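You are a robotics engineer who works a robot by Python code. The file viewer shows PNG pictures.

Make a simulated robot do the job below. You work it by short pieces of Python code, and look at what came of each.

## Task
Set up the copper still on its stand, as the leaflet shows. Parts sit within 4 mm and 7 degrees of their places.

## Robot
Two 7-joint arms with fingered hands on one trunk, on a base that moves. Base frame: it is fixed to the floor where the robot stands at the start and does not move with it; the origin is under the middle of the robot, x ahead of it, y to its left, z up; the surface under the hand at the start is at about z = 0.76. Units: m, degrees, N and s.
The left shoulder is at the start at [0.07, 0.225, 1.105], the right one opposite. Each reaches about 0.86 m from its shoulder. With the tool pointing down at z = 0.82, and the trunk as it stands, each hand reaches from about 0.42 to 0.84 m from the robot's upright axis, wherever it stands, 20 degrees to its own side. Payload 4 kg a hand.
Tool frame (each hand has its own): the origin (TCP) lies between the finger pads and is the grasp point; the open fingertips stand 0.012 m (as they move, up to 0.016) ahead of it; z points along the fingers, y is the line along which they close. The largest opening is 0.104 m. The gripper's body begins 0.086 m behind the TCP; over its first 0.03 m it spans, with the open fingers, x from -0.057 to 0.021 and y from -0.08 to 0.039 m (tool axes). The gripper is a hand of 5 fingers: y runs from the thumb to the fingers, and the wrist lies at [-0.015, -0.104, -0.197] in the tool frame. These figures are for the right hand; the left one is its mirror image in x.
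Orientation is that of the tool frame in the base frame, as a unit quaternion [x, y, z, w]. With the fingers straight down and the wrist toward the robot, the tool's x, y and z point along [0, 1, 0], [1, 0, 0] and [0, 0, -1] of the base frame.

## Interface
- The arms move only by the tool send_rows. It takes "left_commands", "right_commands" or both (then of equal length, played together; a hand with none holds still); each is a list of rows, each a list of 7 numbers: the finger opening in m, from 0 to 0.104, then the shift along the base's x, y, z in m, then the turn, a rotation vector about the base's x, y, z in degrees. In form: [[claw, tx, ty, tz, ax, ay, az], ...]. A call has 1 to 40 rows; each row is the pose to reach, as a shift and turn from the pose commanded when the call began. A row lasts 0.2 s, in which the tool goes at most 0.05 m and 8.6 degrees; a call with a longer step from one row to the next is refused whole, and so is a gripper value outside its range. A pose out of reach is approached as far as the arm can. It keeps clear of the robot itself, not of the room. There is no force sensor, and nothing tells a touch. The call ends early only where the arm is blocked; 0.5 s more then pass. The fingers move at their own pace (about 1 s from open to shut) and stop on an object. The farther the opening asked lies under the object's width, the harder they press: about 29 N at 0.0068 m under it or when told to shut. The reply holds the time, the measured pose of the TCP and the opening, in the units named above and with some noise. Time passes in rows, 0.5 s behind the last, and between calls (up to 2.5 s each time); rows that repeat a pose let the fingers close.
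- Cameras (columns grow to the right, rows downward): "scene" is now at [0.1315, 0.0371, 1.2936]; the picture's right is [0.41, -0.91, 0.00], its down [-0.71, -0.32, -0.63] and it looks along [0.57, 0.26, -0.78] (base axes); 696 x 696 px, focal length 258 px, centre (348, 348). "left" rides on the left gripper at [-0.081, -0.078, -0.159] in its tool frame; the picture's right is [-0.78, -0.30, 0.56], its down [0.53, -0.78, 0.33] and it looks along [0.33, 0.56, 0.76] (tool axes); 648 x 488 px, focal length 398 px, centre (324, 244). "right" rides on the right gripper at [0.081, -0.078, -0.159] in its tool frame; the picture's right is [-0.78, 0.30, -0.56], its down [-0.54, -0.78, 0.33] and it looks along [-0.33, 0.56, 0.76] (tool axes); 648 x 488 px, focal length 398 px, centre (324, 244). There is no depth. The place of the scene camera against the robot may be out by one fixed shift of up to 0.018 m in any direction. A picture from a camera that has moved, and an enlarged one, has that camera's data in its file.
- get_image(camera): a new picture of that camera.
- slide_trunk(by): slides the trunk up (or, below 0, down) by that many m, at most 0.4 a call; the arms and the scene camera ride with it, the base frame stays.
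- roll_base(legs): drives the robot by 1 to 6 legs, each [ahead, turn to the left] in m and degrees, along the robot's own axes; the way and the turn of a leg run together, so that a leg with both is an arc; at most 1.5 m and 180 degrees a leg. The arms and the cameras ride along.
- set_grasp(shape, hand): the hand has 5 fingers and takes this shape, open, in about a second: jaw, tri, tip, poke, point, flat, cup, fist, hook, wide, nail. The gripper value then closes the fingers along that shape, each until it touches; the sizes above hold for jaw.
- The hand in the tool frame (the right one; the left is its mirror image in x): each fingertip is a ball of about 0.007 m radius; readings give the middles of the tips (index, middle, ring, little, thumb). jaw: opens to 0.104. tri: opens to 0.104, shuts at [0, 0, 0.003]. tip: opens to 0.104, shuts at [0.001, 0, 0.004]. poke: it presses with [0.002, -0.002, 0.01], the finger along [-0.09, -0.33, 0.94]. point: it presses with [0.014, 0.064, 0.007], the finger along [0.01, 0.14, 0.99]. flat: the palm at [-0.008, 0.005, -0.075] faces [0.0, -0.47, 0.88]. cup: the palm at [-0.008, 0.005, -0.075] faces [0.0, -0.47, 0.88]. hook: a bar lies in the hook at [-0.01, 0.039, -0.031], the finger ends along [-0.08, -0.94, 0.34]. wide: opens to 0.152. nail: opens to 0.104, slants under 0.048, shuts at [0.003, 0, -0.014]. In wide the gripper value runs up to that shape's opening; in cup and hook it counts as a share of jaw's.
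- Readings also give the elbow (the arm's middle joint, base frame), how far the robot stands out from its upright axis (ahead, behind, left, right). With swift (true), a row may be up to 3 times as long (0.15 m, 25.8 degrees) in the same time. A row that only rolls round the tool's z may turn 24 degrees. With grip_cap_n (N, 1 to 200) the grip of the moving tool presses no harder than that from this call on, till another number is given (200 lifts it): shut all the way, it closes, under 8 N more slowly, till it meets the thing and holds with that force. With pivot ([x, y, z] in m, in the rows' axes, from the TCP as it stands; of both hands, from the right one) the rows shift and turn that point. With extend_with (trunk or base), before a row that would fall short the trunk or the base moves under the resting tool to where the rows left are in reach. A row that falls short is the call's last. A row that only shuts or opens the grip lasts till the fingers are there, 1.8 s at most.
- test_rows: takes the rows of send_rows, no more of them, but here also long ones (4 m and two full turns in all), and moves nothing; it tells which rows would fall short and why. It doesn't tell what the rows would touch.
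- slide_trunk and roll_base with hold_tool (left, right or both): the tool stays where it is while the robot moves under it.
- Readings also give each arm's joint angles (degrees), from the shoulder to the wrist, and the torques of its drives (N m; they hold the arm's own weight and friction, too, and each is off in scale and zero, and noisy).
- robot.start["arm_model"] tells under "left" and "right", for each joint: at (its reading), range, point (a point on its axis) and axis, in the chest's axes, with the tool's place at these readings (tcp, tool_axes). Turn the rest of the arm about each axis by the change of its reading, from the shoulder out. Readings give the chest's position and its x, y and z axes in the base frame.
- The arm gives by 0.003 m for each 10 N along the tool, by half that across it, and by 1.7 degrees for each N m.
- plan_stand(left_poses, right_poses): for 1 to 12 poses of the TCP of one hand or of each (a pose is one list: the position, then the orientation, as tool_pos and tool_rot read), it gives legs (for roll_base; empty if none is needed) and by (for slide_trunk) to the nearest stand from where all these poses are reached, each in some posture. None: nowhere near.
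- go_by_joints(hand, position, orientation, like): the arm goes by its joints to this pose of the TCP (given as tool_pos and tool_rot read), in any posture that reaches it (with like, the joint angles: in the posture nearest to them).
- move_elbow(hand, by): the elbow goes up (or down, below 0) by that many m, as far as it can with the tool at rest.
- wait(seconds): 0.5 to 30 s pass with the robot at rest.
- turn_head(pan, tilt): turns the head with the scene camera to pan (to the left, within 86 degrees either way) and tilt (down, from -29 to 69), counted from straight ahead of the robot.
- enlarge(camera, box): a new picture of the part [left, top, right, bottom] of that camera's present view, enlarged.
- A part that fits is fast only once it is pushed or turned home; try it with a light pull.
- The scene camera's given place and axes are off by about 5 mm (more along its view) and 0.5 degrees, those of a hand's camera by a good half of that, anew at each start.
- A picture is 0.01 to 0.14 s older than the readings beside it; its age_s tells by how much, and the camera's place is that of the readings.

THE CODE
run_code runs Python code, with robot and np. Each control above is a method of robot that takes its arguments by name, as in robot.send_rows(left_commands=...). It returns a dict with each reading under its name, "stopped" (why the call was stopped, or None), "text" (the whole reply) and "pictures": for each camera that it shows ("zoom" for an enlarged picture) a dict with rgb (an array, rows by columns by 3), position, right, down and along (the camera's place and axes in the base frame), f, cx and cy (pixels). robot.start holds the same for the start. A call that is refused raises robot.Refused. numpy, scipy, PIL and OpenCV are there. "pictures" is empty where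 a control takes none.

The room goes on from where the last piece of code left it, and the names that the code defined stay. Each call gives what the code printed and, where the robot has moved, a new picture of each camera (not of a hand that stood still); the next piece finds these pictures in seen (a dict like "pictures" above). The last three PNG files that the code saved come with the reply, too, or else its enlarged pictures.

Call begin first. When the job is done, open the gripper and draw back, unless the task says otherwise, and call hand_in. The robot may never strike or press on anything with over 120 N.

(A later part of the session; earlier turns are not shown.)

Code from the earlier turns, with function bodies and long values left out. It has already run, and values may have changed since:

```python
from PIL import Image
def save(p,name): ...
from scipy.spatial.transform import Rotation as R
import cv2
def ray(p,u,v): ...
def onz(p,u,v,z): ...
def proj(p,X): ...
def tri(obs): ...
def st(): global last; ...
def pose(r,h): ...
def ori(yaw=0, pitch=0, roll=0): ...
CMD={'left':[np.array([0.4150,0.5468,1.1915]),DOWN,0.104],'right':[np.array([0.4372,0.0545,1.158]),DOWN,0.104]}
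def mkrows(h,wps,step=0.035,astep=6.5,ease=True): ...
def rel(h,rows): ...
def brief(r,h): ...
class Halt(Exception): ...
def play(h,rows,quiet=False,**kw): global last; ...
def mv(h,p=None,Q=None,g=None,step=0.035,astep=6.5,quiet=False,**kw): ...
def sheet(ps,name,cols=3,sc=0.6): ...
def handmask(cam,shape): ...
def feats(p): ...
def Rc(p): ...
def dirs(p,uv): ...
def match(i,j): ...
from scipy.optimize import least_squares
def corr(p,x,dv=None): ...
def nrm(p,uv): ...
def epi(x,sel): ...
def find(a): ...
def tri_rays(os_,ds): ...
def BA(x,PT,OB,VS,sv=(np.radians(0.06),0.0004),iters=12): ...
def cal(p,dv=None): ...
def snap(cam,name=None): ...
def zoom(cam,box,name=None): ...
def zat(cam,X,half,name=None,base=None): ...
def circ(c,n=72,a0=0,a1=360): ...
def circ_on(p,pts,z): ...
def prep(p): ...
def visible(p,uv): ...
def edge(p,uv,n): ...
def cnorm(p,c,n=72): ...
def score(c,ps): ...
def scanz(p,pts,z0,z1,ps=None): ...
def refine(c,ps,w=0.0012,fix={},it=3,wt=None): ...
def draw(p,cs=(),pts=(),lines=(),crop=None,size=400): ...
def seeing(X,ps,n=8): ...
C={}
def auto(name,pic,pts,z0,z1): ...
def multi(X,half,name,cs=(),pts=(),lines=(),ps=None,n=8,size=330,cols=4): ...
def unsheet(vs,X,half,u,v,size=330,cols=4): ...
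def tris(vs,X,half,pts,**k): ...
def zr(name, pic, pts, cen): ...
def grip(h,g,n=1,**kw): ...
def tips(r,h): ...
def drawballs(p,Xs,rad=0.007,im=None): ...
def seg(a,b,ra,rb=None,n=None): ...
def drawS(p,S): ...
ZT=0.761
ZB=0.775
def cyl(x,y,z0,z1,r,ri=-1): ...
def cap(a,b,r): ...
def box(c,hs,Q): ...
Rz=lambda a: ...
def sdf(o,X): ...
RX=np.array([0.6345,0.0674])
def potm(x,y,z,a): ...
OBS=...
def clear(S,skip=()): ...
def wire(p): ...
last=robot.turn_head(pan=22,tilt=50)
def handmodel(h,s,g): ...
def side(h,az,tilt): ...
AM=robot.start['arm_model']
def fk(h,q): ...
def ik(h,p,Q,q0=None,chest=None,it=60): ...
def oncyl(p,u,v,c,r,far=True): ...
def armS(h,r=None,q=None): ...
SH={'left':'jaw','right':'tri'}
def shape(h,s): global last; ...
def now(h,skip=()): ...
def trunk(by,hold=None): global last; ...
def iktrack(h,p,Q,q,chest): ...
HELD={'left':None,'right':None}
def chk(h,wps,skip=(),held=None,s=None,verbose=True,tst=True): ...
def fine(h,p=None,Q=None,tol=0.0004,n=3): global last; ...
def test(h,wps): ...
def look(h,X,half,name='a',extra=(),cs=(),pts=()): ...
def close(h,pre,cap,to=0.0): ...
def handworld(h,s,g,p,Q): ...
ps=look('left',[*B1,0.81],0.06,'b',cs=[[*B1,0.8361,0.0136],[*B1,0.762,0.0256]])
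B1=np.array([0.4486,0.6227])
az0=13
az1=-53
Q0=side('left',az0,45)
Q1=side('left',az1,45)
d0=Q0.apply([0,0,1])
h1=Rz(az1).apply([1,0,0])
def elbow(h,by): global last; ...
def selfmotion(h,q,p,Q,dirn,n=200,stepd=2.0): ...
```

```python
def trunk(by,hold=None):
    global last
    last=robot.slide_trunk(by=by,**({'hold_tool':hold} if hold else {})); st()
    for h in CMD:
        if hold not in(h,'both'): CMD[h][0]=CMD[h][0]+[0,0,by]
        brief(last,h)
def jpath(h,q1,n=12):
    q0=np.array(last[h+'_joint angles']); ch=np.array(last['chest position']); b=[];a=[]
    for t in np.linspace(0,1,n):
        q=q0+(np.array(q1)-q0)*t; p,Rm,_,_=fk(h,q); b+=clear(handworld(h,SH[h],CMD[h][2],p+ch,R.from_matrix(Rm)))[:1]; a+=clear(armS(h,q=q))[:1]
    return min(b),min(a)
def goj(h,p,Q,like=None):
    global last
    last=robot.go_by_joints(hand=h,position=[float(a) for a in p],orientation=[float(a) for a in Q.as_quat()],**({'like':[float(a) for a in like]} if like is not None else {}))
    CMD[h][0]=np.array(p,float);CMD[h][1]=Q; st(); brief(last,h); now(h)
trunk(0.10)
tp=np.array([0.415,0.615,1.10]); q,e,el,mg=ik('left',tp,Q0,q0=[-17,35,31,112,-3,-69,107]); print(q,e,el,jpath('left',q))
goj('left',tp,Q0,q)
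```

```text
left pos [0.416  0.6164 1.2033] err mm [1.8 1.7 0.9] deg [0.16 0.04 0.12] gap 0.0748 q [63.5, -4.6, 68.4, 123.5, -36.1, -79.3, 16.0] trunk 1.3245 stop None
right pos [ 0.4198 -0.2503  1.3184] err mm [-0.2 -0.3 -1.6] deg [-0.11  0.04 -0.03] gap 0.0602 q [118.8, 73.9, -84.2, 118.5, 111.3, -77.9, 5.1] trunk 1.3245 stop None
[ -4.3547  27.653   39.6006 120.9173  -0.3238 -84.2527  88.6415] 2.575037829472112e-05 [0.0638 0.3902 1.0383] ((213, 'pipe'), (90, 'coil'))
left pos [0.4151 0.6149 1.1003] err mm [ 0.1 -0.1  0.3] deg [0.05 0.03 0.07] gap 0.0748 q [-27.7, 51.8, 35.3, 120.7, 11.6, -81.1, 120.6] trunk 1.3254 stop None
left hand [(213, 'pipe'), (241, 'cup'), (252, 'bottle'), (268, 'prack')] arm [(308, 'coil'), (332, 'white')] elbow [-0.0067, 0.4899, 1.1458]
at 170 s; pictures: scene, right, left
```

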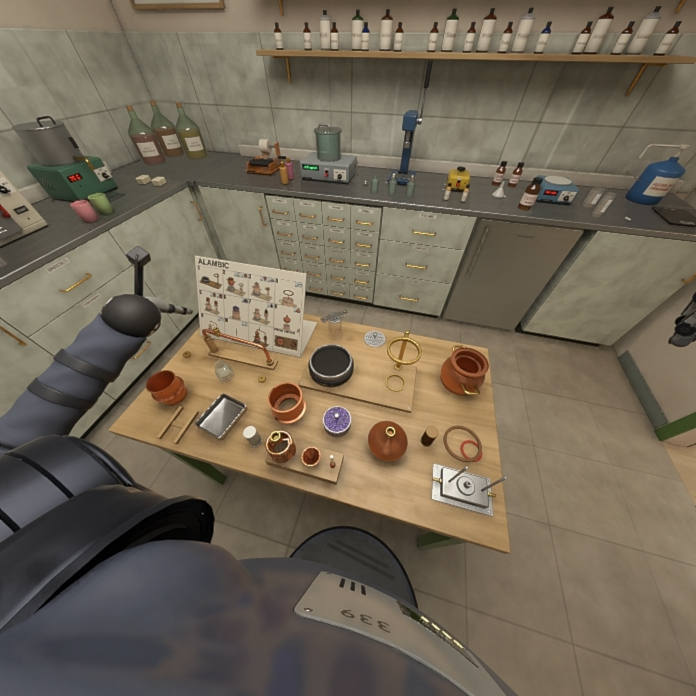

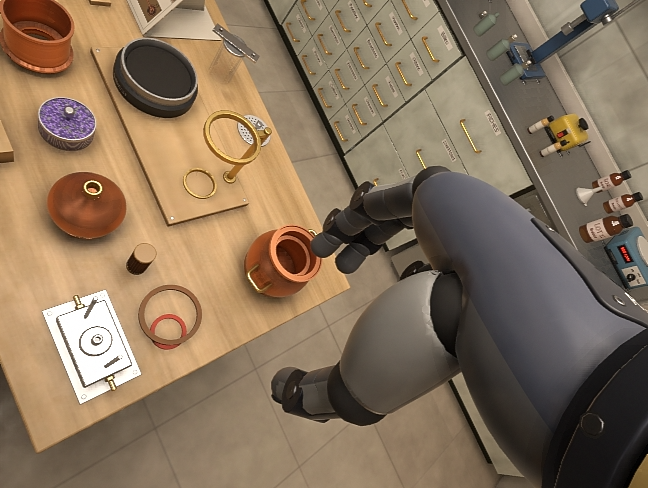

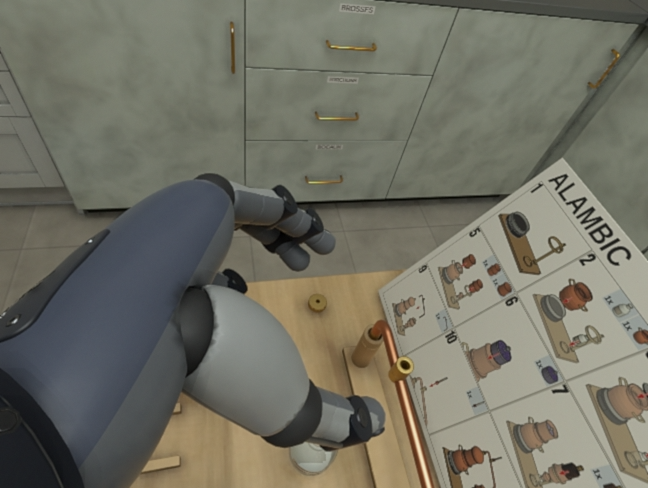

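```python
p=zat('scene',[0.30,0.22,0.83],0.10); Image.fromarray(draw(p,[C['coil_s'],C['funnel'],[0.311,0.1518,0.868,0.0045]])).save('b.png')
chk('left',[(np.r_[B1,0.797]-d0*0.05,None,None),(np.r_[B1,0.797],None,None),(np.r_[B1,0.95],None,0.05),([0.56,0.165,0.95],Q1,None),(np.r_[RX,0.835]-h1*0.10,None,None),([*RX,0.826],None,None),([*RX,0.811],None,None)])
mv('left',np.r_[B1,0.797]-d0*0.05+[0,0,0.07]); now('left')
mv('left',np.r_[B1,0.797]-d0*0.05,step=0.02); now('left')
mv('left',np.r_[B1,0.798],step=0.012); st(); now('left')
ps=look('left',[*B1,0.80],0.06,'a',cs=[[*B1,0.8361,0.0136],[*B1,0.762,0.0256]]); print(tips(last,'left'))
```

```text
[0.414 0.615 0.832] hand [(29, 'bottle'), (31, 'cup'), (41, 'tray')] arm [(98, 'white')] held [] ik 0.0 [-18  33  11  86 -21 -47 137]
[0.449 0.623 0.797] hand [(9, 'bottle'), (16, 'tray'), (20, 'table')] arm [(76, 'white')] held [] ik 0.0 [ -7  31   7  72 -26 -41 139]
[0.449 0.623 0.95 ] hand [(11, 'bottle'), (30, 'tray'), (39, 'table')] arm [(91, 'white')] held [] ik 0.0 [-17  41  16 100  -6 -63 126]
[0.56  0.165 0.95 ] hand [(62, 'uring'), (76, 'pipe'), (92, 'col')] arm [(106, 'coil')] held [] ik 0.0 [  9  32 -30 110   1 -52  97]
[0.574 0.147 0.835] hand [(17, 'heater'), (44, 'board'), (57, 'basket')] arm [(32, 'coil')] held [] ik 0.0 [  8  22 -32  87 -11 -34 101]
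[0.634 0.067 0.826] hand [(22, 'heater'), (22, 'post'), (28, 'sring')] arm [(32, 'coil')] held [] ik 0.0 [ 18   8 -33  70 -18 -33 102]
[0.634 0.067 0.811] hand [(13, 'sring'), (20, 'board'), (22, 'post')] arm [(53, 'coil')] held [] ik 0.0 [ 18   7 -33  66 -20 -30 103]
every row is in reach
left pos [0.4146 0.6145 0.9014] err mm [ 0.4 -0.2 -1. ] deg [0.22 0.05 0.27] gap 0.0748 q [-22.5, 38.2, 14.7, 98.6, -12.3, -56.8, 132.7] trunk 1.3249 stop None
left hand [(66, 'bottle'), (66, 'cup'), (98, 'pipe'), (108, 'tray')] arm [(161, 'white'), (170, 'coil')] elbow [-0.0081, 0.4317, 1.0804]
left pos [0.4136 0.6155 0.8325] err mm [-0.6  0.8  0.1] deg [0.22 0.05 0.27] gap 0.0748 q [-17.7, 33.2, 10.5, 85.8, -21.0, -47.5, 137.7] trunk 1.3252 stop None
left hand [(28, 'bottle'), (31, 'cup'), (41, 'tray'), (56, 'table')] arm [(99, 'white'), (128, 'col')] elbow [0.0043, 0.4086, 1.0615]
left pos [0.4483 0.6227 0.7975] err mm [-0.3  0.  -0.5] deg [0.22 0.05 0.27] gap 0.0748 q [-7.4, 30.7, 7.4, 71.9, -26.0, -41.8, 138.9] trunk 1.3252 stop None
left hand [(10, 'bottle'), (16, 'tray'), (21, 'table'), (45, 'cup')] arm [(76, 'white'), (93, 'col')] elbow [0.0503, 0.3957, 1.0445]
[[0.4471 0.6679 0.8008]
 [0.4346 0.6648 0.7882]
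 [0.3939 0.603  0.8193]
 [0.3821 0.5987 0.8155]
 [0.4607 0.58   0.795 ]]
at 176 s; pictures: scene, left, b.png, a.png
```

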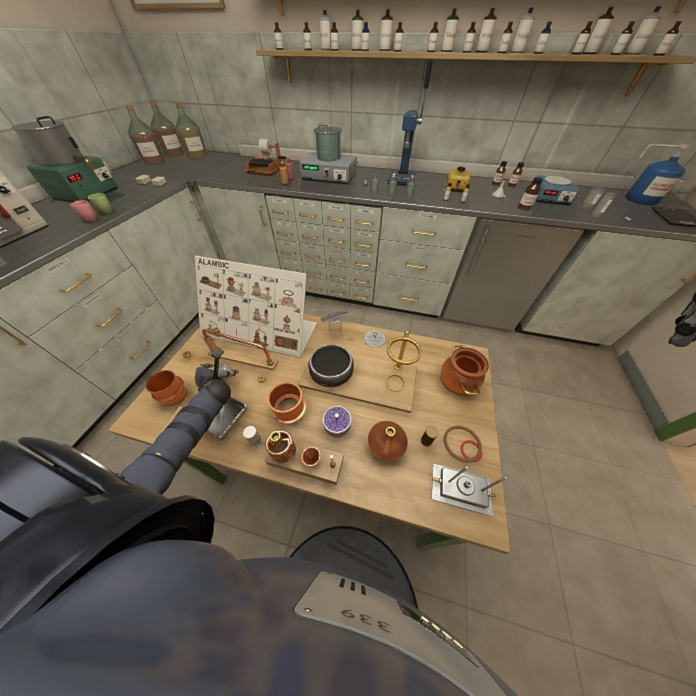

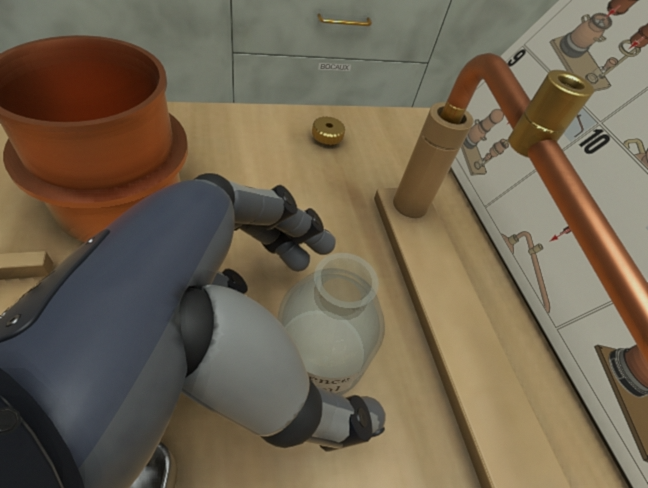

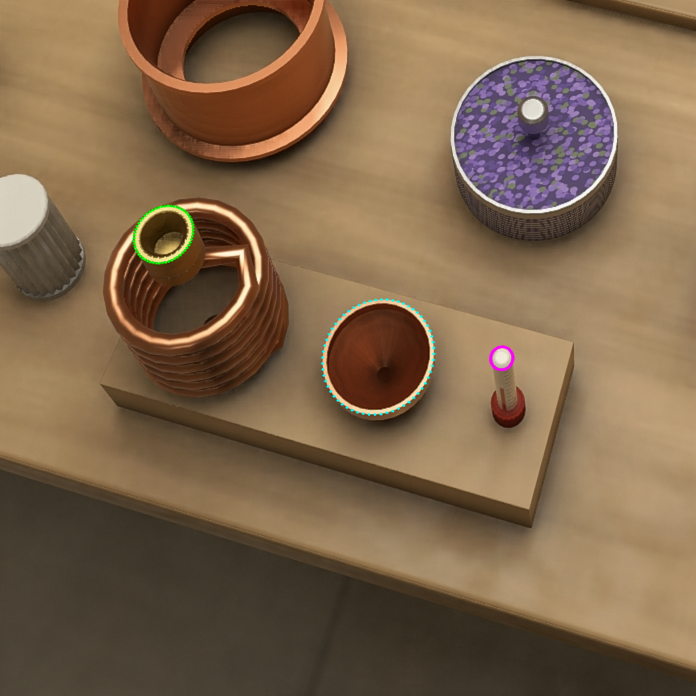

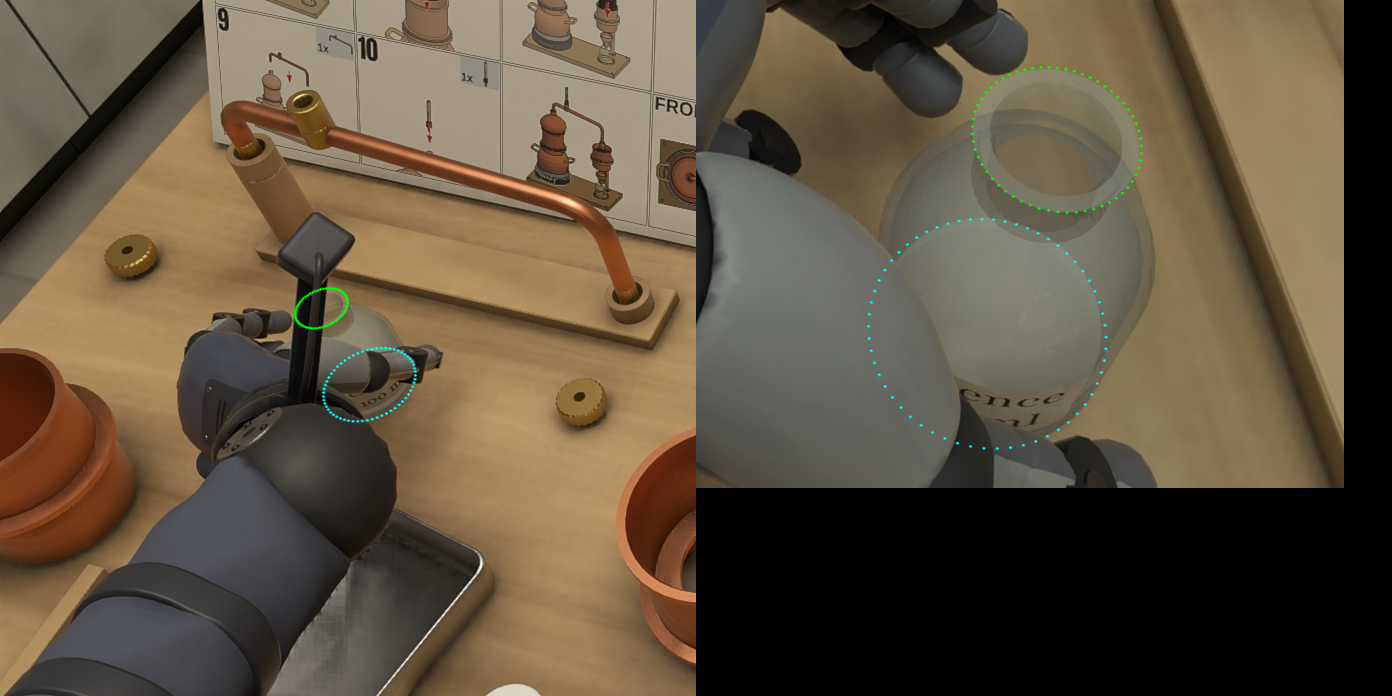

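```python
def revpts(o,Q,z,r,n=90):
    t=np.linspace(0,2*np.pi,n,endpoint=False); return Q.apply(np.c_[r*np.cos(t),r*np.sin(t),np.full(n,z)])+o
def occl(p,X,Ss):
    """True where the sight line to X is free of the spheres Ss"""
    if Ss is None or len(Ss)==0: return np.ones(len(X),bool)
    o=p['position']; D=X-o; L=np.linalg.norm(D,axis=1); D=D/L[:,None]; V=Ss[:,:3]-o; t=D@V.T; d2=(V**2).sum(1)[None]-t**2
    return ~((d2<(Ss[:,3]**2)[None])&(t<L[:,None])&(t>0.045)).any(1)
def robotS(p):
    r=p['rd']; S=[]
    for h in('left','right'):
        S.append(handworld(h,p.get('sh',SH)[h],max(r[h+'_finger_gap'],0.002),*pose(r,h)))
        if p['cam']!=h: S.append(armS(h,r))
        else: S[-1]=S[-1][np.linalg.norm(S[-1][:,:3]-p['position'],axis=1)>S[-1][:,3]+0.055]
    return np.vstack(S)
def fitrev(cs,o,Q,ps,ws=(0.002,0.001,0.0006),free=(0,1,2,3,4),mask=True,prior=(0.004,3)):
    """cs: (z,r,mode) coaxial circles; mode 'all','near','far'. Returns origin, rotation"""
    o=np.array(o,float); free=list(free); v=np.zeros(5); RS=[robotS(p) if mask else None for p in ps]
    def P_(v): return o+v[:3],R.from_rotvec([v[3],v[4],0])*Q
    for w in ws:
        oo,QQ=P_(v); ob=[]
        for p,Ss in zip(ps,RS):
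            prep(p); d=(oo-p['position'])@p['along']
            for z,r,mode in cs:
                X=revpts(oo,QQ,z,r); uv=proj(p,X); t=np.roll(uv,-1,0)-np.roll(uv,1,0); t/=np.linalg.norm(t,axis=1,keepdims=True); n=np.c_[t[:,1],-t[:,0]]
                cen=QQ.apply([0,0,z])+oo; fc=((X-cen)*(p['position']-X)).sum(1)/r/np.linalg.norm(p['position']-X,axis=1)
                ok=visible(p,uv)&occl(p,X,Ss)
                if mode=='near': ok&=fc>0.02
                if mode=='far': ok&=fc<-0.02
                if ok.sum()<6: continue
                wp=max(w*p['f']/d,1.5); s=np.linspace(-wp,wp,31)
                E=edge(p,uv[ok,None]+s[None,:,None]*n[ok,None],np.repeat(n[ok,None],31,1)); k=E.argmax(1); g=(k>0)&(k<30)&(E.max(1)>1.5)
                idx=np.where(ok)[0][g]; ob.append((p,z,r,idx,uv[idx]+s[k[g],None]*n[idx],n[idx],1/(0.00025*p['f']/d+0.3)))
        def f(u):
            vv=v.copy();vv[free]=u; oo,QQ=P_(vv)
            return np.concatenate([((proj(p,revpts(oo,QQ,z,r)[idx])-t)*n).sum(1)*ww for p,z,r,idx,t,n,ww in ob]+[vv[:3]/prior[0],np.degrees(vv[3:])/prior[1]])
        s=least_squares(f,v[free],loss='cauchy',x_scale=np.array([.001,.001,.001,.02,.02])[free]); v[free]=s.x
    oo,QQ=P_(v); print('fit',oo,'axis',QQ.apply([0,0,1]),'tilt',round(np.degrees(np.arccos(min(1,QQ.apply([0,0,1])[2]))),2),'n',len(s.fun),'inl',round((abs(s.fun)<1).mean(),2))
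    return oo,QQ
def showrev(cs,o,Q,ps,name='a',more=()):
    ims=[]
    for p in ps:
        im=draw(p,more)
        for i,(z,r,m) in enumerate(cs):
            for q in proj(p,revpts(o,Q,z,r,60)): cv2.circle(im,(int((q[0]-.5)*16),int((q[1]-.5)*16)),14,[(0,255,0),(255,0,255),(255,255,0)][i%3],-1,cv2.LINE_AA,4)
        ims.append(im)
    sheet(ims,name,cols=min(len(ims),2),sc=1)
I3=R.identity()
def intool(h,o,Q):
    p,T=pose(last,h); return T.inv().apply(o-p),T.inv()*Q
def fromtool(h,rel_):
    p,T=pose(last,h); return T.apply(rel_[0])+p,T*rel_[1]
mv('left',np.r_[B1,0.798]-0.0015*Rz(az0).apply([1,0,0])); st()
G=intool('left',np.r_[B1,ZT],I3)
close('left',0.058,12)
mv('left',CMD['left'][0]+[0,0,0.03],step=0.008); mv('left',CMD['left'][0]+[0,0,0.12],step=0.025); st(); print(last['left_fingertips'])
o,Q=fromtool('left',G); BOT=[(0.0751,0.0135,'all'),(0.0751,0.0106,'all'),(0.0005,0.025,'near')]
ps=[zat(c,o+[0,0,0.04],0.055) for c in('scene','left')]
o,Q=fitrev(BOT,o,Q,ps); showrev(BOT,o,Q,ps)
```

```text
left pos [0.4476 0.623  0.7982] err mm [0.5 0.6 0.2] deg [0.26 0.06 0.16] gap 0.0748 q [-7.7, 30.8, 7.5, 72.1, -26.0, -41.7, 138.9] trunk 1.3252 stop None
left pos [0.4478 0.6231 0.7984] err mm [0.7 0.7 0.4] deg [0.26 0.06 0.16] gap 0.0436 q [-7.7, 30.8, 7.5, 72.0, -26.0, -41.7, 138.9] trunk 1.3252 stop None
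[[-0.0087, 0.0289, 0.0038], [0.0091, 0.0295, 0.0041], [0.0253, -0.005, -0.0655], [0.0372, -0.0064, -0.0707], [-0.0001, -0.031, 0.0029]]
left pos [0.4474 0.6217 0.8274] err mm [ 0.3 -0.7 -0.6] deg [0.22 0.05 0.27] gap 0.0436 q [-10.5, 33.4, 8.0, 79.3, -21.0, -46.6, 136.3] trunk 1.3252 stop None
left pos [0.4479 0.6236 0.9486] err mm [0.8 1.2 0.6] deg [0.26 0.06 0.16] gap 0.0433 q [-17.1, 41.9, 15.3, 100.2, -6.3, -62.8, 127.3] trunk 1.3255 stop None
[[-0.0076, 0.0297, 0.0044], [0.0096, 0.0279, 0.0042], [0.0251, -0.004, -0.0664], [0.0369, -0.0066, -0.0701], [-0.0008, -0.0305, 0.0034]]
fit [0.4504 0.6235 0.9097] axis [-0.0194  0.0143  0.9997] tilt 1.38 n 218 inl 0.74
at 185 s; pictures: scene, left, a.png
```

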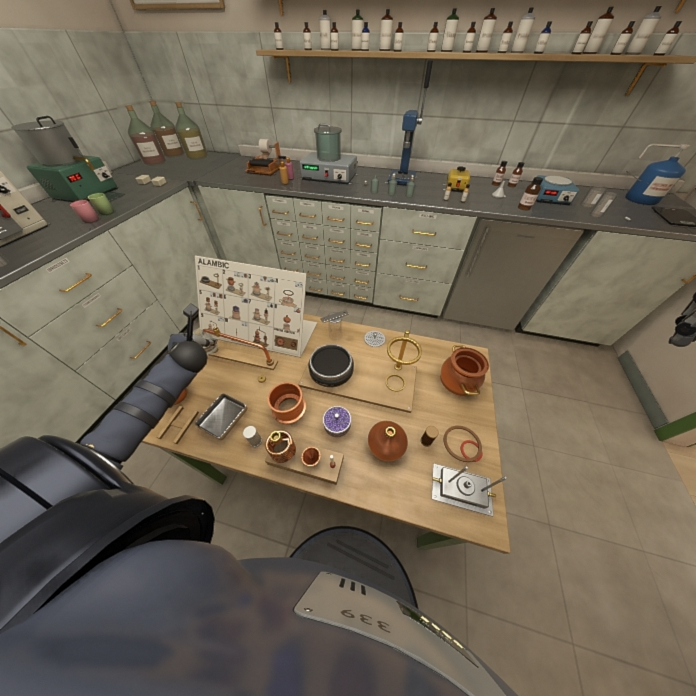

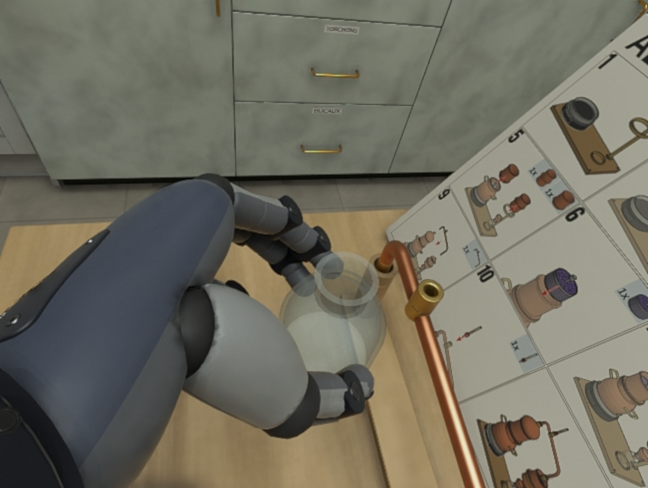

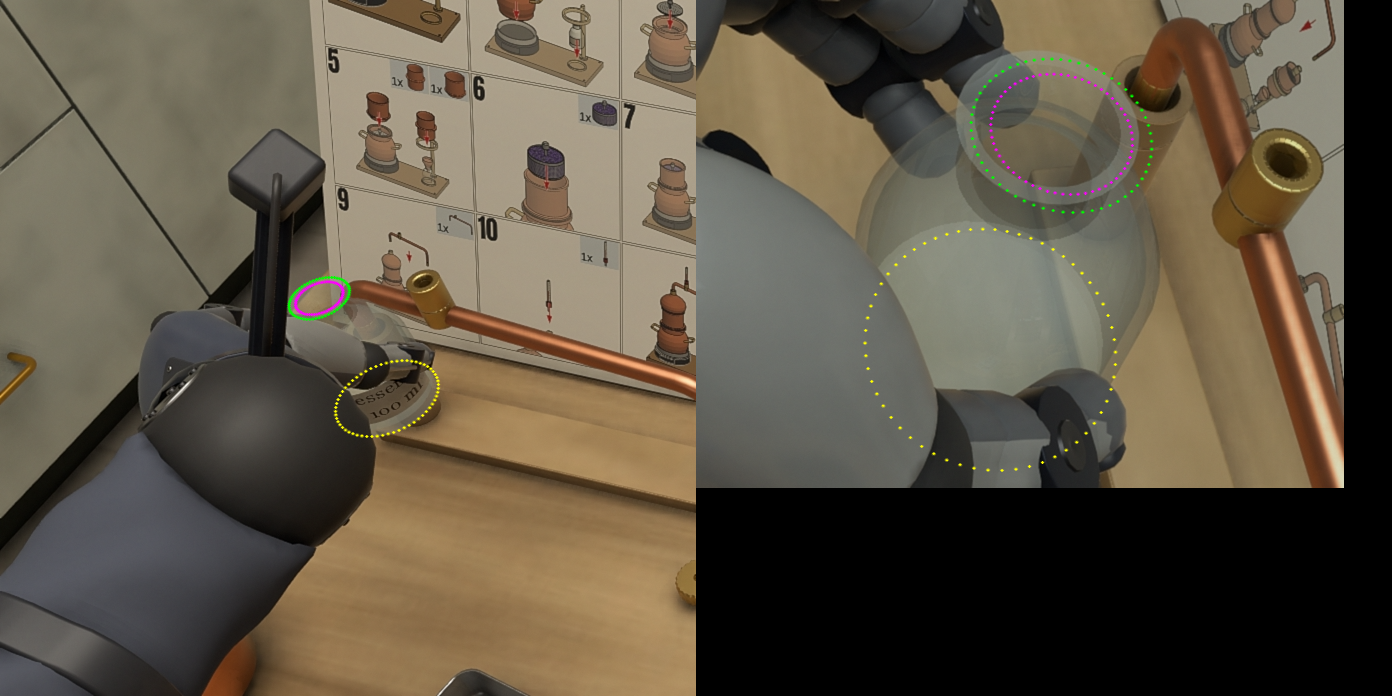

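```python
def camtool(h):
    p=snap(h); t,T=pose(last,h); return T.inv().apply(p['position']-t),T.inv()*R.from_matrix(Rc(p))
CT={h:camtool(h) for h in('left','right')}
def aim(h,X,Cp,rolls=range(-180,180,15),px=None,top=3,skip=()):
    px=px or ((190,200) if h=='right' else (458,200)); X=np.array(X,float);Cp=np.array(Cp,float)
    a=CT[h][1].apply(np.array([(px[0]-324)/398,(px[1]-244)/398,1]));a/=np.linalg.norm(a); b=(X-Cp)/np.linalg.norm(X-Cp)
    Qa=R.align_vectors([b],[a])[0]; out=[]; o='left' if h=='right' else 'right'; SO=np.vstack([handworld(o,SH[o],CMD[o][2],*pose(last,o)),armS(o)])
    for rl in rolls:
        Q=R.from_rotvec(b*np.radians(rl))*Qa; p=Cp-Q.apply(CT[h][0]); S=handworld(h,SH[h],CMD[h][2],p,Q); c=clear(S,skip)[0]
        if c[0]<25: continue
        q,e,el,mg=ik(h,p,Q,it=30)
        if e>0.002: continue
        Sa=armS(h,q=q); SS=np.vstack([S,Sa]); do=1000*(np.linalg.norm(SS[:,None,:3]-SO[None,:,:3],axis=2)-SS[:,3:]-SO[None,:,3]).min()
        ang=np.degrees((Q*CMD[h][1].inv()).magnitude()); ca=clear(Sa)[0]
        out.append((ang-min(c[0],80)*0.5-min(mg,25)*2-min(do,100)*0.5+(200 if ca[0]<40 else 0),p,Q,c,ca,round(do),round(mg),round(ang),q))
    out.sort(key=lambda t:t[0])
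    for t in out[:top]: print(np.round(t[1],3),'z',np.round(t[2].apply([0,0,1]),2),'y',np.round(t[2].apply([0,1,0]),2),t[3:8],np.round(t[8]))
    return [(t[1],t[2]) for t in out[:top]]
del OBS['bottle']
HELD['left']=np.c_[G[1].apply([[0,0,0.02],[0,0,0.04],[0,0,0.065]])+G[0],[0.03,0.027,0.016]]
chk('left',[([0.56,0.165,0.95],Q1,None),(np.r_[RX,0.85]-h1*0.09,None,None)],tst=False)
mv('left',[0.555,0.175,0.96],Q1,step=0.03,astep=5); now('left')
mv('left',np.r_[RX,0.85]-h1*0.09,step=0.02); now('left')
A=aim('right',[*RX,0.80],[0.60,-0.22,1.02])
```

```text
[0.56  0.165 0.95 ] hand [(61, 'uring'), (77, 'pipe'), (91, 'col')] arm [(106, 'coil')] held [(43, 'uring'), (63, 'pipe')] ik 0.0 [  9  33 -31 110   1 -52  98]
[0.58  0.139 0.85 ] hand [(27, 'heater'), (55, 'uring'), (59, 'board')] arm [(41, 'coil')] held [(28, 'board'), (40, 'uring')] ik 0.0 [  9  23 -33  89 -10 -37 101]
left pos [0.5565 0.174  0.9597] err mm [ 1.5 -1.  -0.3] deg [ 0.3  -0.03  0.18] gap 0.0426 q [8.3, 34.9, -29.6, 112.0, 2.6, -52.5, 98.3] trunk 1.3244 stop None
left hand [(71, 'uring'), (119, 'heater'), (145, 'post'), (147, 'basket')] arm [(114, 'coil'), (185, 'white')] elbow [0.1223, 0.4035, 1.0538]
left pos [0.58   0.1388 0.851 ] err mm [-0.3 -0.5  1. ] deg [ 0.3  -0.03  0.18] gap 0.0433 q [9.0, 22.4, -32.6, 89.4, -10.0, -37.0, 100.8] trunk 1.3241 stop None
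left hand [(28, 'heater'), (60, 'board'), (72, 'basket'), (74, 'table')] arm [(40, 'coil'), (93, 'thermo')] elbow [0.1368, 0.3409, 1.0226]
[ 0.548 -0.094  0.869] z [-0.23  0.95 -0.22] y [ 0.6  -0.04 -0.8 ] ((45, 'pot'), (92, 'fixture'), 195, 51, 110) [ 42.  35. -68.  64. 113. -44.  50.]
[ 0.54  -0.082  0.884] z [-0.12  0.98 -0.16] y [ 0.41 -0.1  -0.9 ] ((41, 'brown'), (90, 'fixture'), 185, 52, 124) [ 45.  38. -74.  72. 112. -41.  72.]
[ 0.536 -0.069  0.901] z [ 0.01  0.99 -0.12] y [ 0.2  -0.12 -0.97] ((36, 'brown'), (97, 'fixture'), 175, 54, 139) [ 49.  40. -80.  77. 110. -39.  93.]
at 191 s; pictures: scene, left
```

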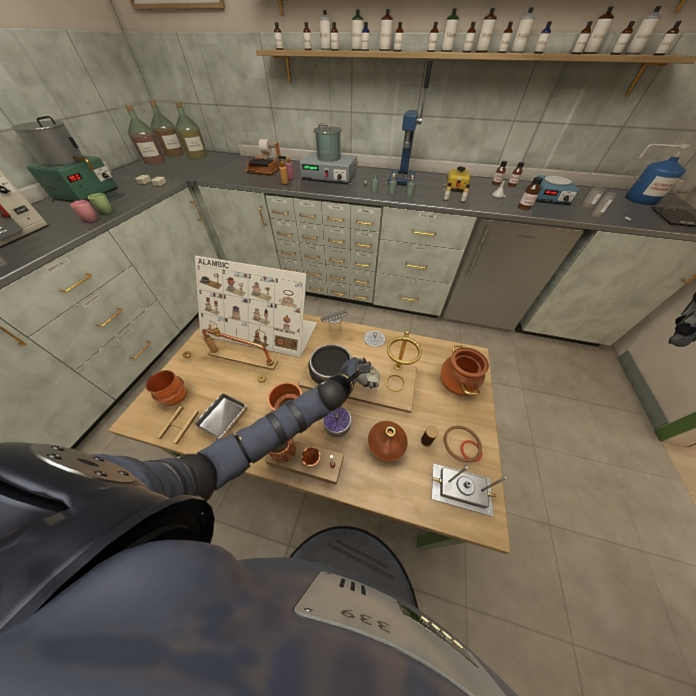

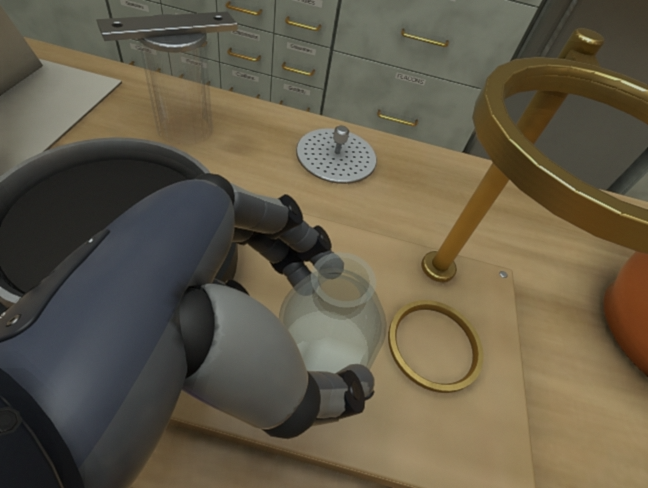

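```python
chk('right',[([0.60,-0.20,0.99],ori(85,10),None)])
mv('right',[0.60,-0.20,0.99],ori(85,10)); st(); now('right')
o,Q=fromtool('left',G)
ps=[zat(c,o+[0.01,-0.01,0.03],0.07) for c in('scene','left','right')]
o,Q=fitrev(BOT,o,R.from_rotvec(np.cross([0,0,1],Rz(az1-az0).apply([-0.045,0.03,1]))),ps,ws=(0.002,0.001,0.0006)); showrev(BOT,o,Q,ps,more=[C['sring_o'],C['sring_i']])
```

```text
[ 0.6  -0.2   0.99] hand [(134, 'pot'), (177, 'uring'), (188, 'fixture')] arm [(274, 'fixture')] held [] ik 0.0 [ 72  42 -88  63 131 -61 -83]
every row is in reach
right pos [ 0.5982 -0.1979  0.9884] err mm [-1.8  2.1 -1.6] deg [ 0.33 -0.18  0.27] gap 0.0602 q [71.6, 41.7, -87.1, 62.9, 130.7, -60.6, -82.8] trunk 1.326 stop None
right hand [(132, 'pot'), (174, 'uring'), (191, 'fixture'), (194, 'brown')] arm [(273, 'fixture'), (301, 'pot')] elbow [0.3166, -0.4321, 1.2454]
fit [0.581  0.1387 0.8115] axis [-0.0024  0.0507  0.9987] tilt 2.91 n 228 inl 0.64
at 195 s; pictures: scene, right, a.png
```

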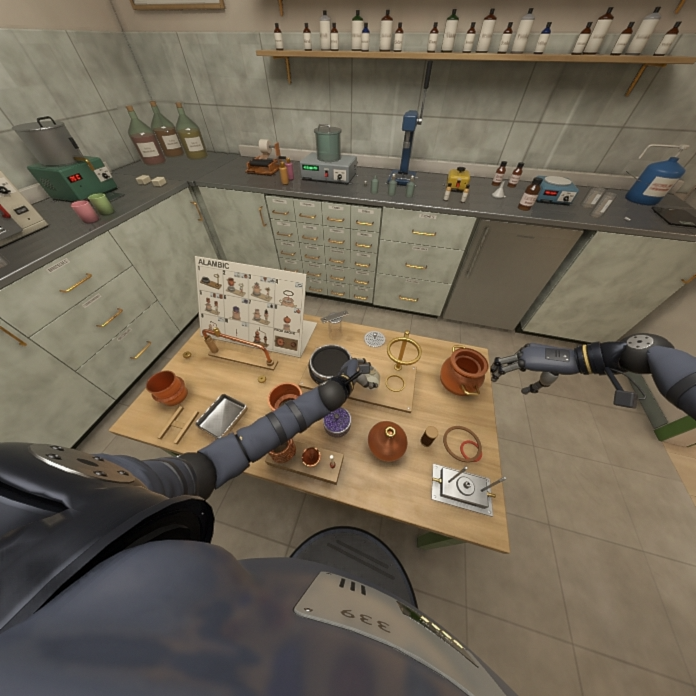

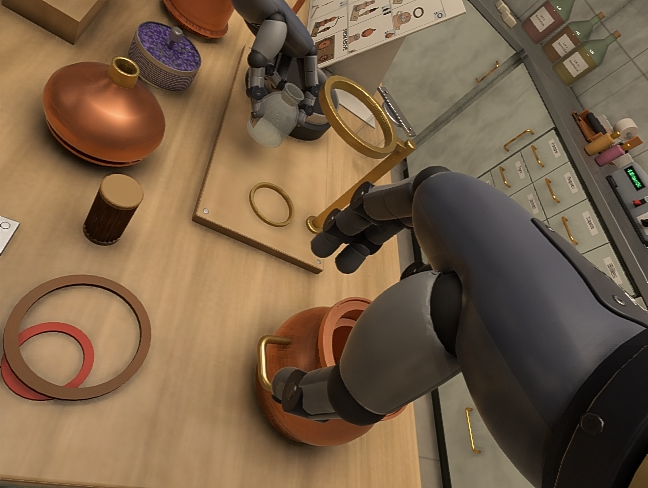

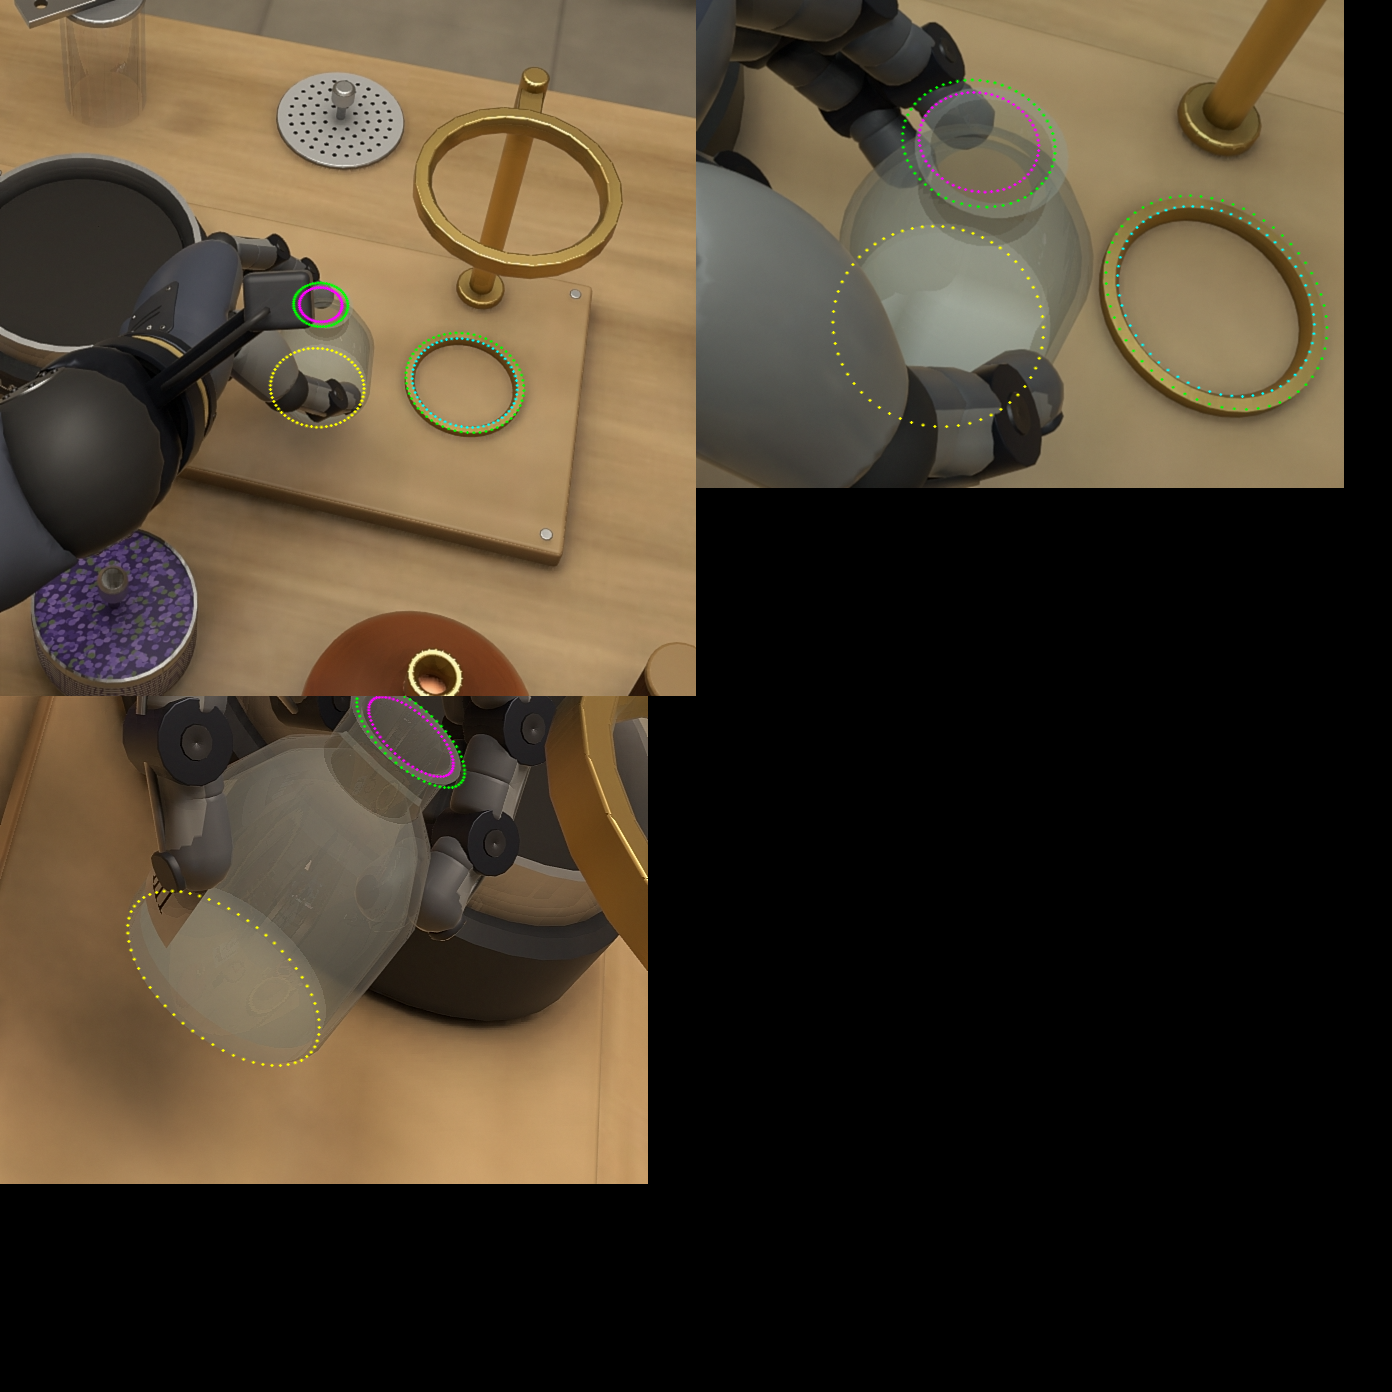

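```python
def curves(p,cs,oo,QQ):
    """list of (object-frame points, ok mask)"""
    out=[]; cam=QQ.inv().apply(p['position']-oo); rho=np.hypot(*cam[:2]); ph=np.arctan2(cam[1],cam[0])
    for z,r,mode in cs:
        if mode=='sil':
            r0,r1=(r,r) if np.isscalar(r) else r
            zz=np.linspace(z[0],z[1],16); rr=np.linspace(r0,r1,16); sl=(r1-r0)/(z[1]-z[0]); ca=(r0+sl*(cam[2]-z[0]))/rho
            if abs(ca)>=0.98: continue
            for s_ in(1,-1):
                a=ph+s_*np.arccos(ca); out.append((np.c_[rr*np.cos(a),rr*np.sin(a),zz],np.ones(16,bool),False))
        else:
            t=np.linspace(0,2*np.pi,90,endpoint=False); X=np.c_[r*np.cos(t),r*np.sin(t),np.full(90,z)]; fc=(X[:,:2]*(cam-X)[:,:2]).sum(1)/r/np.linalg.norm(cam-X,axis=1)
            out.append((X,{'all':fc>-9,'near':fc>0.02,'far':fc<-0.02}[mode],True))
    return out
def fitrev(cs,o,Q,ps,ws=(0.002,0.001,0.0006),free=(0,1,2,3,4),mask=True,prior=(0.004,3),quiet=False):
    o=np.array(o,float); free=list(free); v=np.zeros(5); RS=[robotS(p) if mask else None for p in ps]
    def P_(v): return o+v[:3],R.from_rotvec([v[3],v[4],0])*Q
    for w in ws:
        oo,QQ=P_(v); ob=[]
        for p,Ss in zip(ps,RS):
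            prep(p); d=(oo-p['position'])@p['along']
            for Xo,ok,closed in curves(p,cs,oo,QQ):
                X=QQ.apply(Xo)+oo; uv=proj(p,X); t=np.roll(uv,-1,0)-np.roll(uv,1,0) if closed else np.gradient(uv,axis=0); t/=np.linalg.norm(t,axis=1,keepdims=True); n=np.c_[t[:,1],-t[:,0]]
                ok=ok&visible(p,uv)&occl(p,X,Ss)
                if ok.sum()<4: continue
                wp=max(w*p['f']/d,1.5); s=np.linspace(-wp,wp,31)
                E=edge(p,uv[ok,None]+s[None,:,None]*n[ok,None],np.repeat(n[ok,None],31,1)); k=E.argmax(1); g=(k>0)&(k<30)&(E.max(1)>1.5)
                idx=np.where(ok)[0][g]
                if len(idx): ob.append((p,Xo[idx],uv[idx]+s[k[g],None]*n[idx],n[idx],1/(0.0003*p['f']/d+0.3)))
        def f(u):
            vv=v.copy();vv[free]=u; oo,QQ=P_(vv)
            return np.concatenate([((proj(p,QQ.apply(Xo)+oo)-t)*n).sum(1)*ww for p,Xo,t,n,ww in ob]+[vv[:3]/prior[0],np.degrees(vv[3:])/prior[1]])
        s=least_squares(f,v[free],loss='cauchy',x_scale=np.array([.001,.001,.001,.02,.02])[free]); v[free]=s.x
    oo,QQ=P_(v)
    if not quiet: print('fit',oo,'axis',QQ.apply([0,0,1]),'tilt',round(np.degrees(np.arccos(min(1,QQ.apply([0,0,1])[2]))),2),'n',len(s.fun),'inl',round((abs(s.fun)<1).mean(),2))
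    return oo,QQ
def showrev(cs,o,Q,ps,name='a',more=(),sc=1,cols=None):
    ims=[]
    for p in ps:
        im=draw(p,more)
        for i,(Xo,ok,cl) in enumerate(curves(p,cs,o,Q)):
            if ok.sum():
                for q in proj(p,Q.apply(Xo[ok])+o): cv2.circle(im,(int((q[0]-.5)*16),int((q[1]-.5)*16)),13,[(0,255,0),(255,0,255),(255,255,0)][i%3],-1,cv2.LINE_AA,4)
        ims.append(im)
    sheet(ims,name,cols=cols or min(len(ims),3),sc=sc if len(ims)<3 else 0.75*sc)
ps+= [zat('right',[*RX,0.78],0.05)]
print(refine(C['sring_o'],ps[:2]+ps[3:],w=0.0015),refine(C['sring_i'],ps[:2]+ps[3:],w=0.0015))
BOT=[(0.0751,0.0135,'all'),(0.0751,0.0106,'all'),(0.0005,0.0245,'near'),((0.004,0.044),0.025,'sil')]
o,Q=fromtool('left',G)
o,Q=fitrev(BOT,o,Q,ps[:3],ws=(0.0015,0.001,0.0006)); showrev(BOT,o,Q,ps,more=[C['sring_o'],C['sring_i']],cols=2,sc=1.2)
```

```text
[0.6342 0.0677 0.7812 0.033 ] [0.6342 0.0677 0.7813 0.0294]
fit [0.5811 0.1368 0.8136] axis [-0.0196  0.0034  0.9998] tilt 1.14 n 301 inl 0.72
at 195 s; pictures: a.png
```

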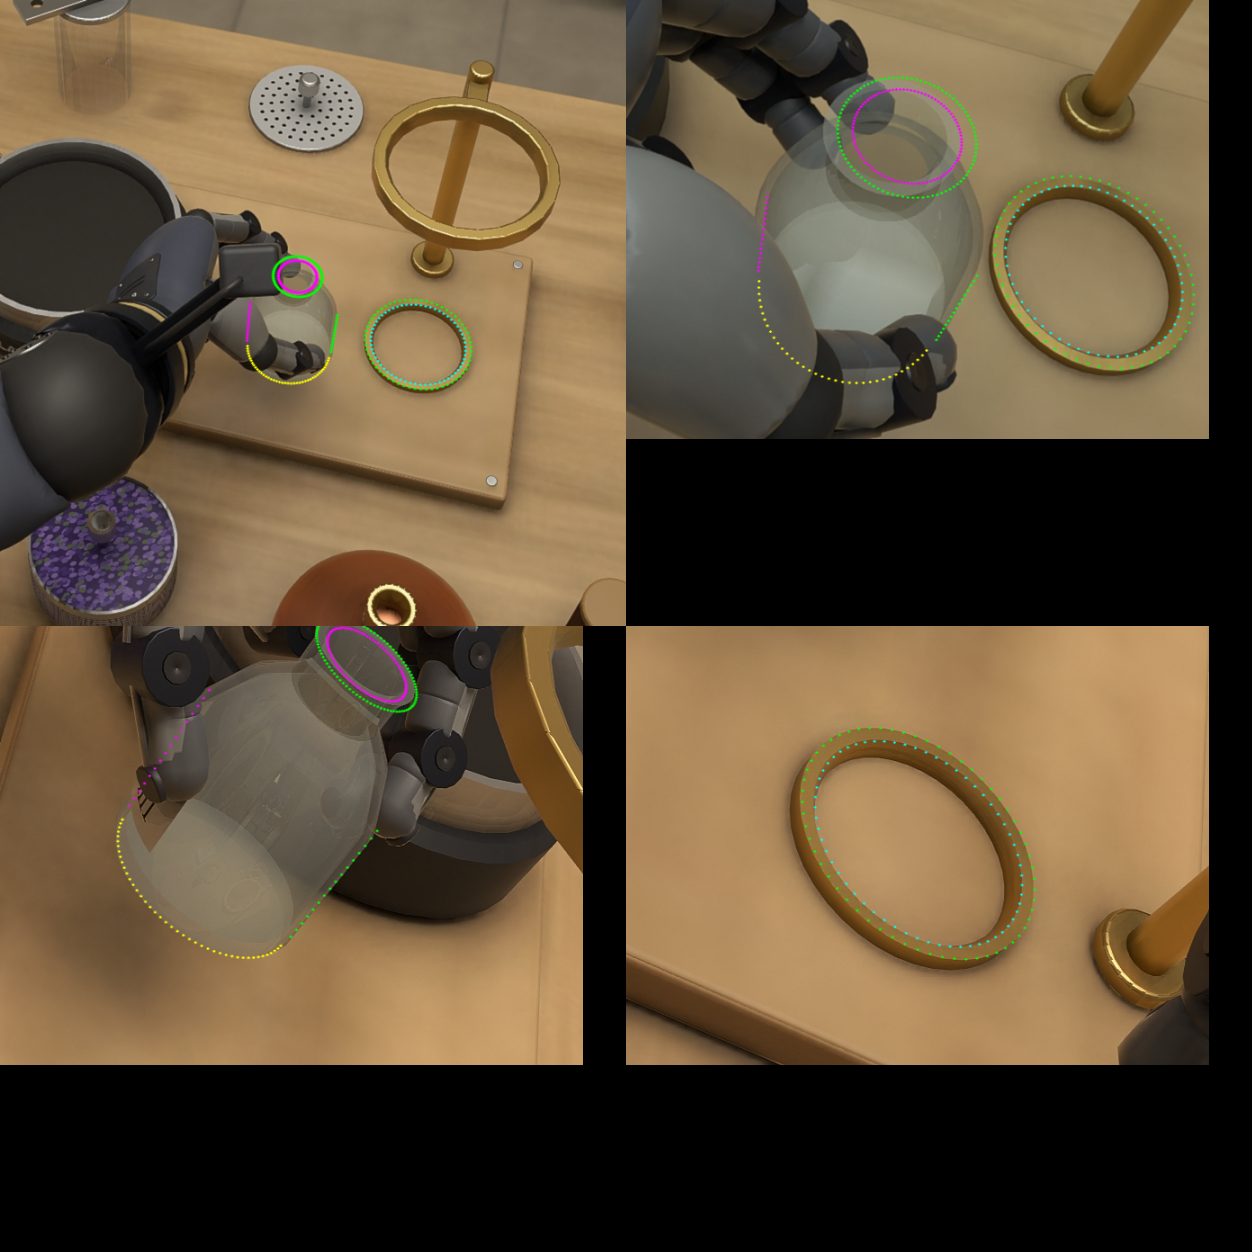

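```python
RX=np.array([0.6343,0.0676])
print(fromtool('left',G)[0])
G=intool('left',o,I3)
def toolfor(rel_,o,Q):
    T=Q*rel_[1].inv(); return np.array(o)-T.apply(rel_[0]),T
def shiftto(h,cur,tgt,**k):
    """move the tool by the shift that takes the measured point cur to tgt"""
    pm,_=pose(last,h); return mv(h,pm+np.array(tgt)-np.array(cur),**k)
shiftto('left',o,[*RX,ZB+0.02],step=0.015); st(); now('left')
o,Q=fromtool('left',G); shiftto('left',o,[*RX,ZB+0.011],step=0.005); st()
o,Q=fromtool('left',G); print(o)
ps=[zat(c,o+[0,0,0.03],0.07) for c in('scene','right','left')]
o,Q=fitrev(BOT,o,Q,ps[:2],ws=(0.0015,0.001,0.0006)); showrev(BOT,o,Q,ps,more=[C['sring_o'],C['sring_i']],cols=2,sc=1.2)
```

```text
[0.58   0.138  0.8131]
left pos [0.6329 0.0691 0.8315] err mm [-0.5 -0.5 -0.4] deg [ 0.3  -0.03  0.18] gap 0.0429 q [18.2, 8.8, -33.9, 71.2, -17.5, -33.8, 101.9] trunk 1.326 stop None
left hand [(25, 'uring'), (26, 'post'), (34, 'sring'), (41, 'board')] arm [(56, 'coil'), (71, 'thermo')] elbow [0.1858, 0.2658, 1.0212]
left pos [0.6332 0.0689 0.8232] err mm [-0.2 -0.7  0.3] deg [ 0.3  -0.03  0.18] gap 0.0429 q [18.3, 8.1, -33.4, 69.0, -18.6, -32.1, 102.5] trunk 1.326 stop None
[0.6343 0.0668 0.7867]
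fit [0.6337 0.0663 0.7868] axis [ 0.0119 -0.0006  0.9999] tilt 0.69 n 218 inl 0.72
at 199 s; pictures: scene, left, a.png
```

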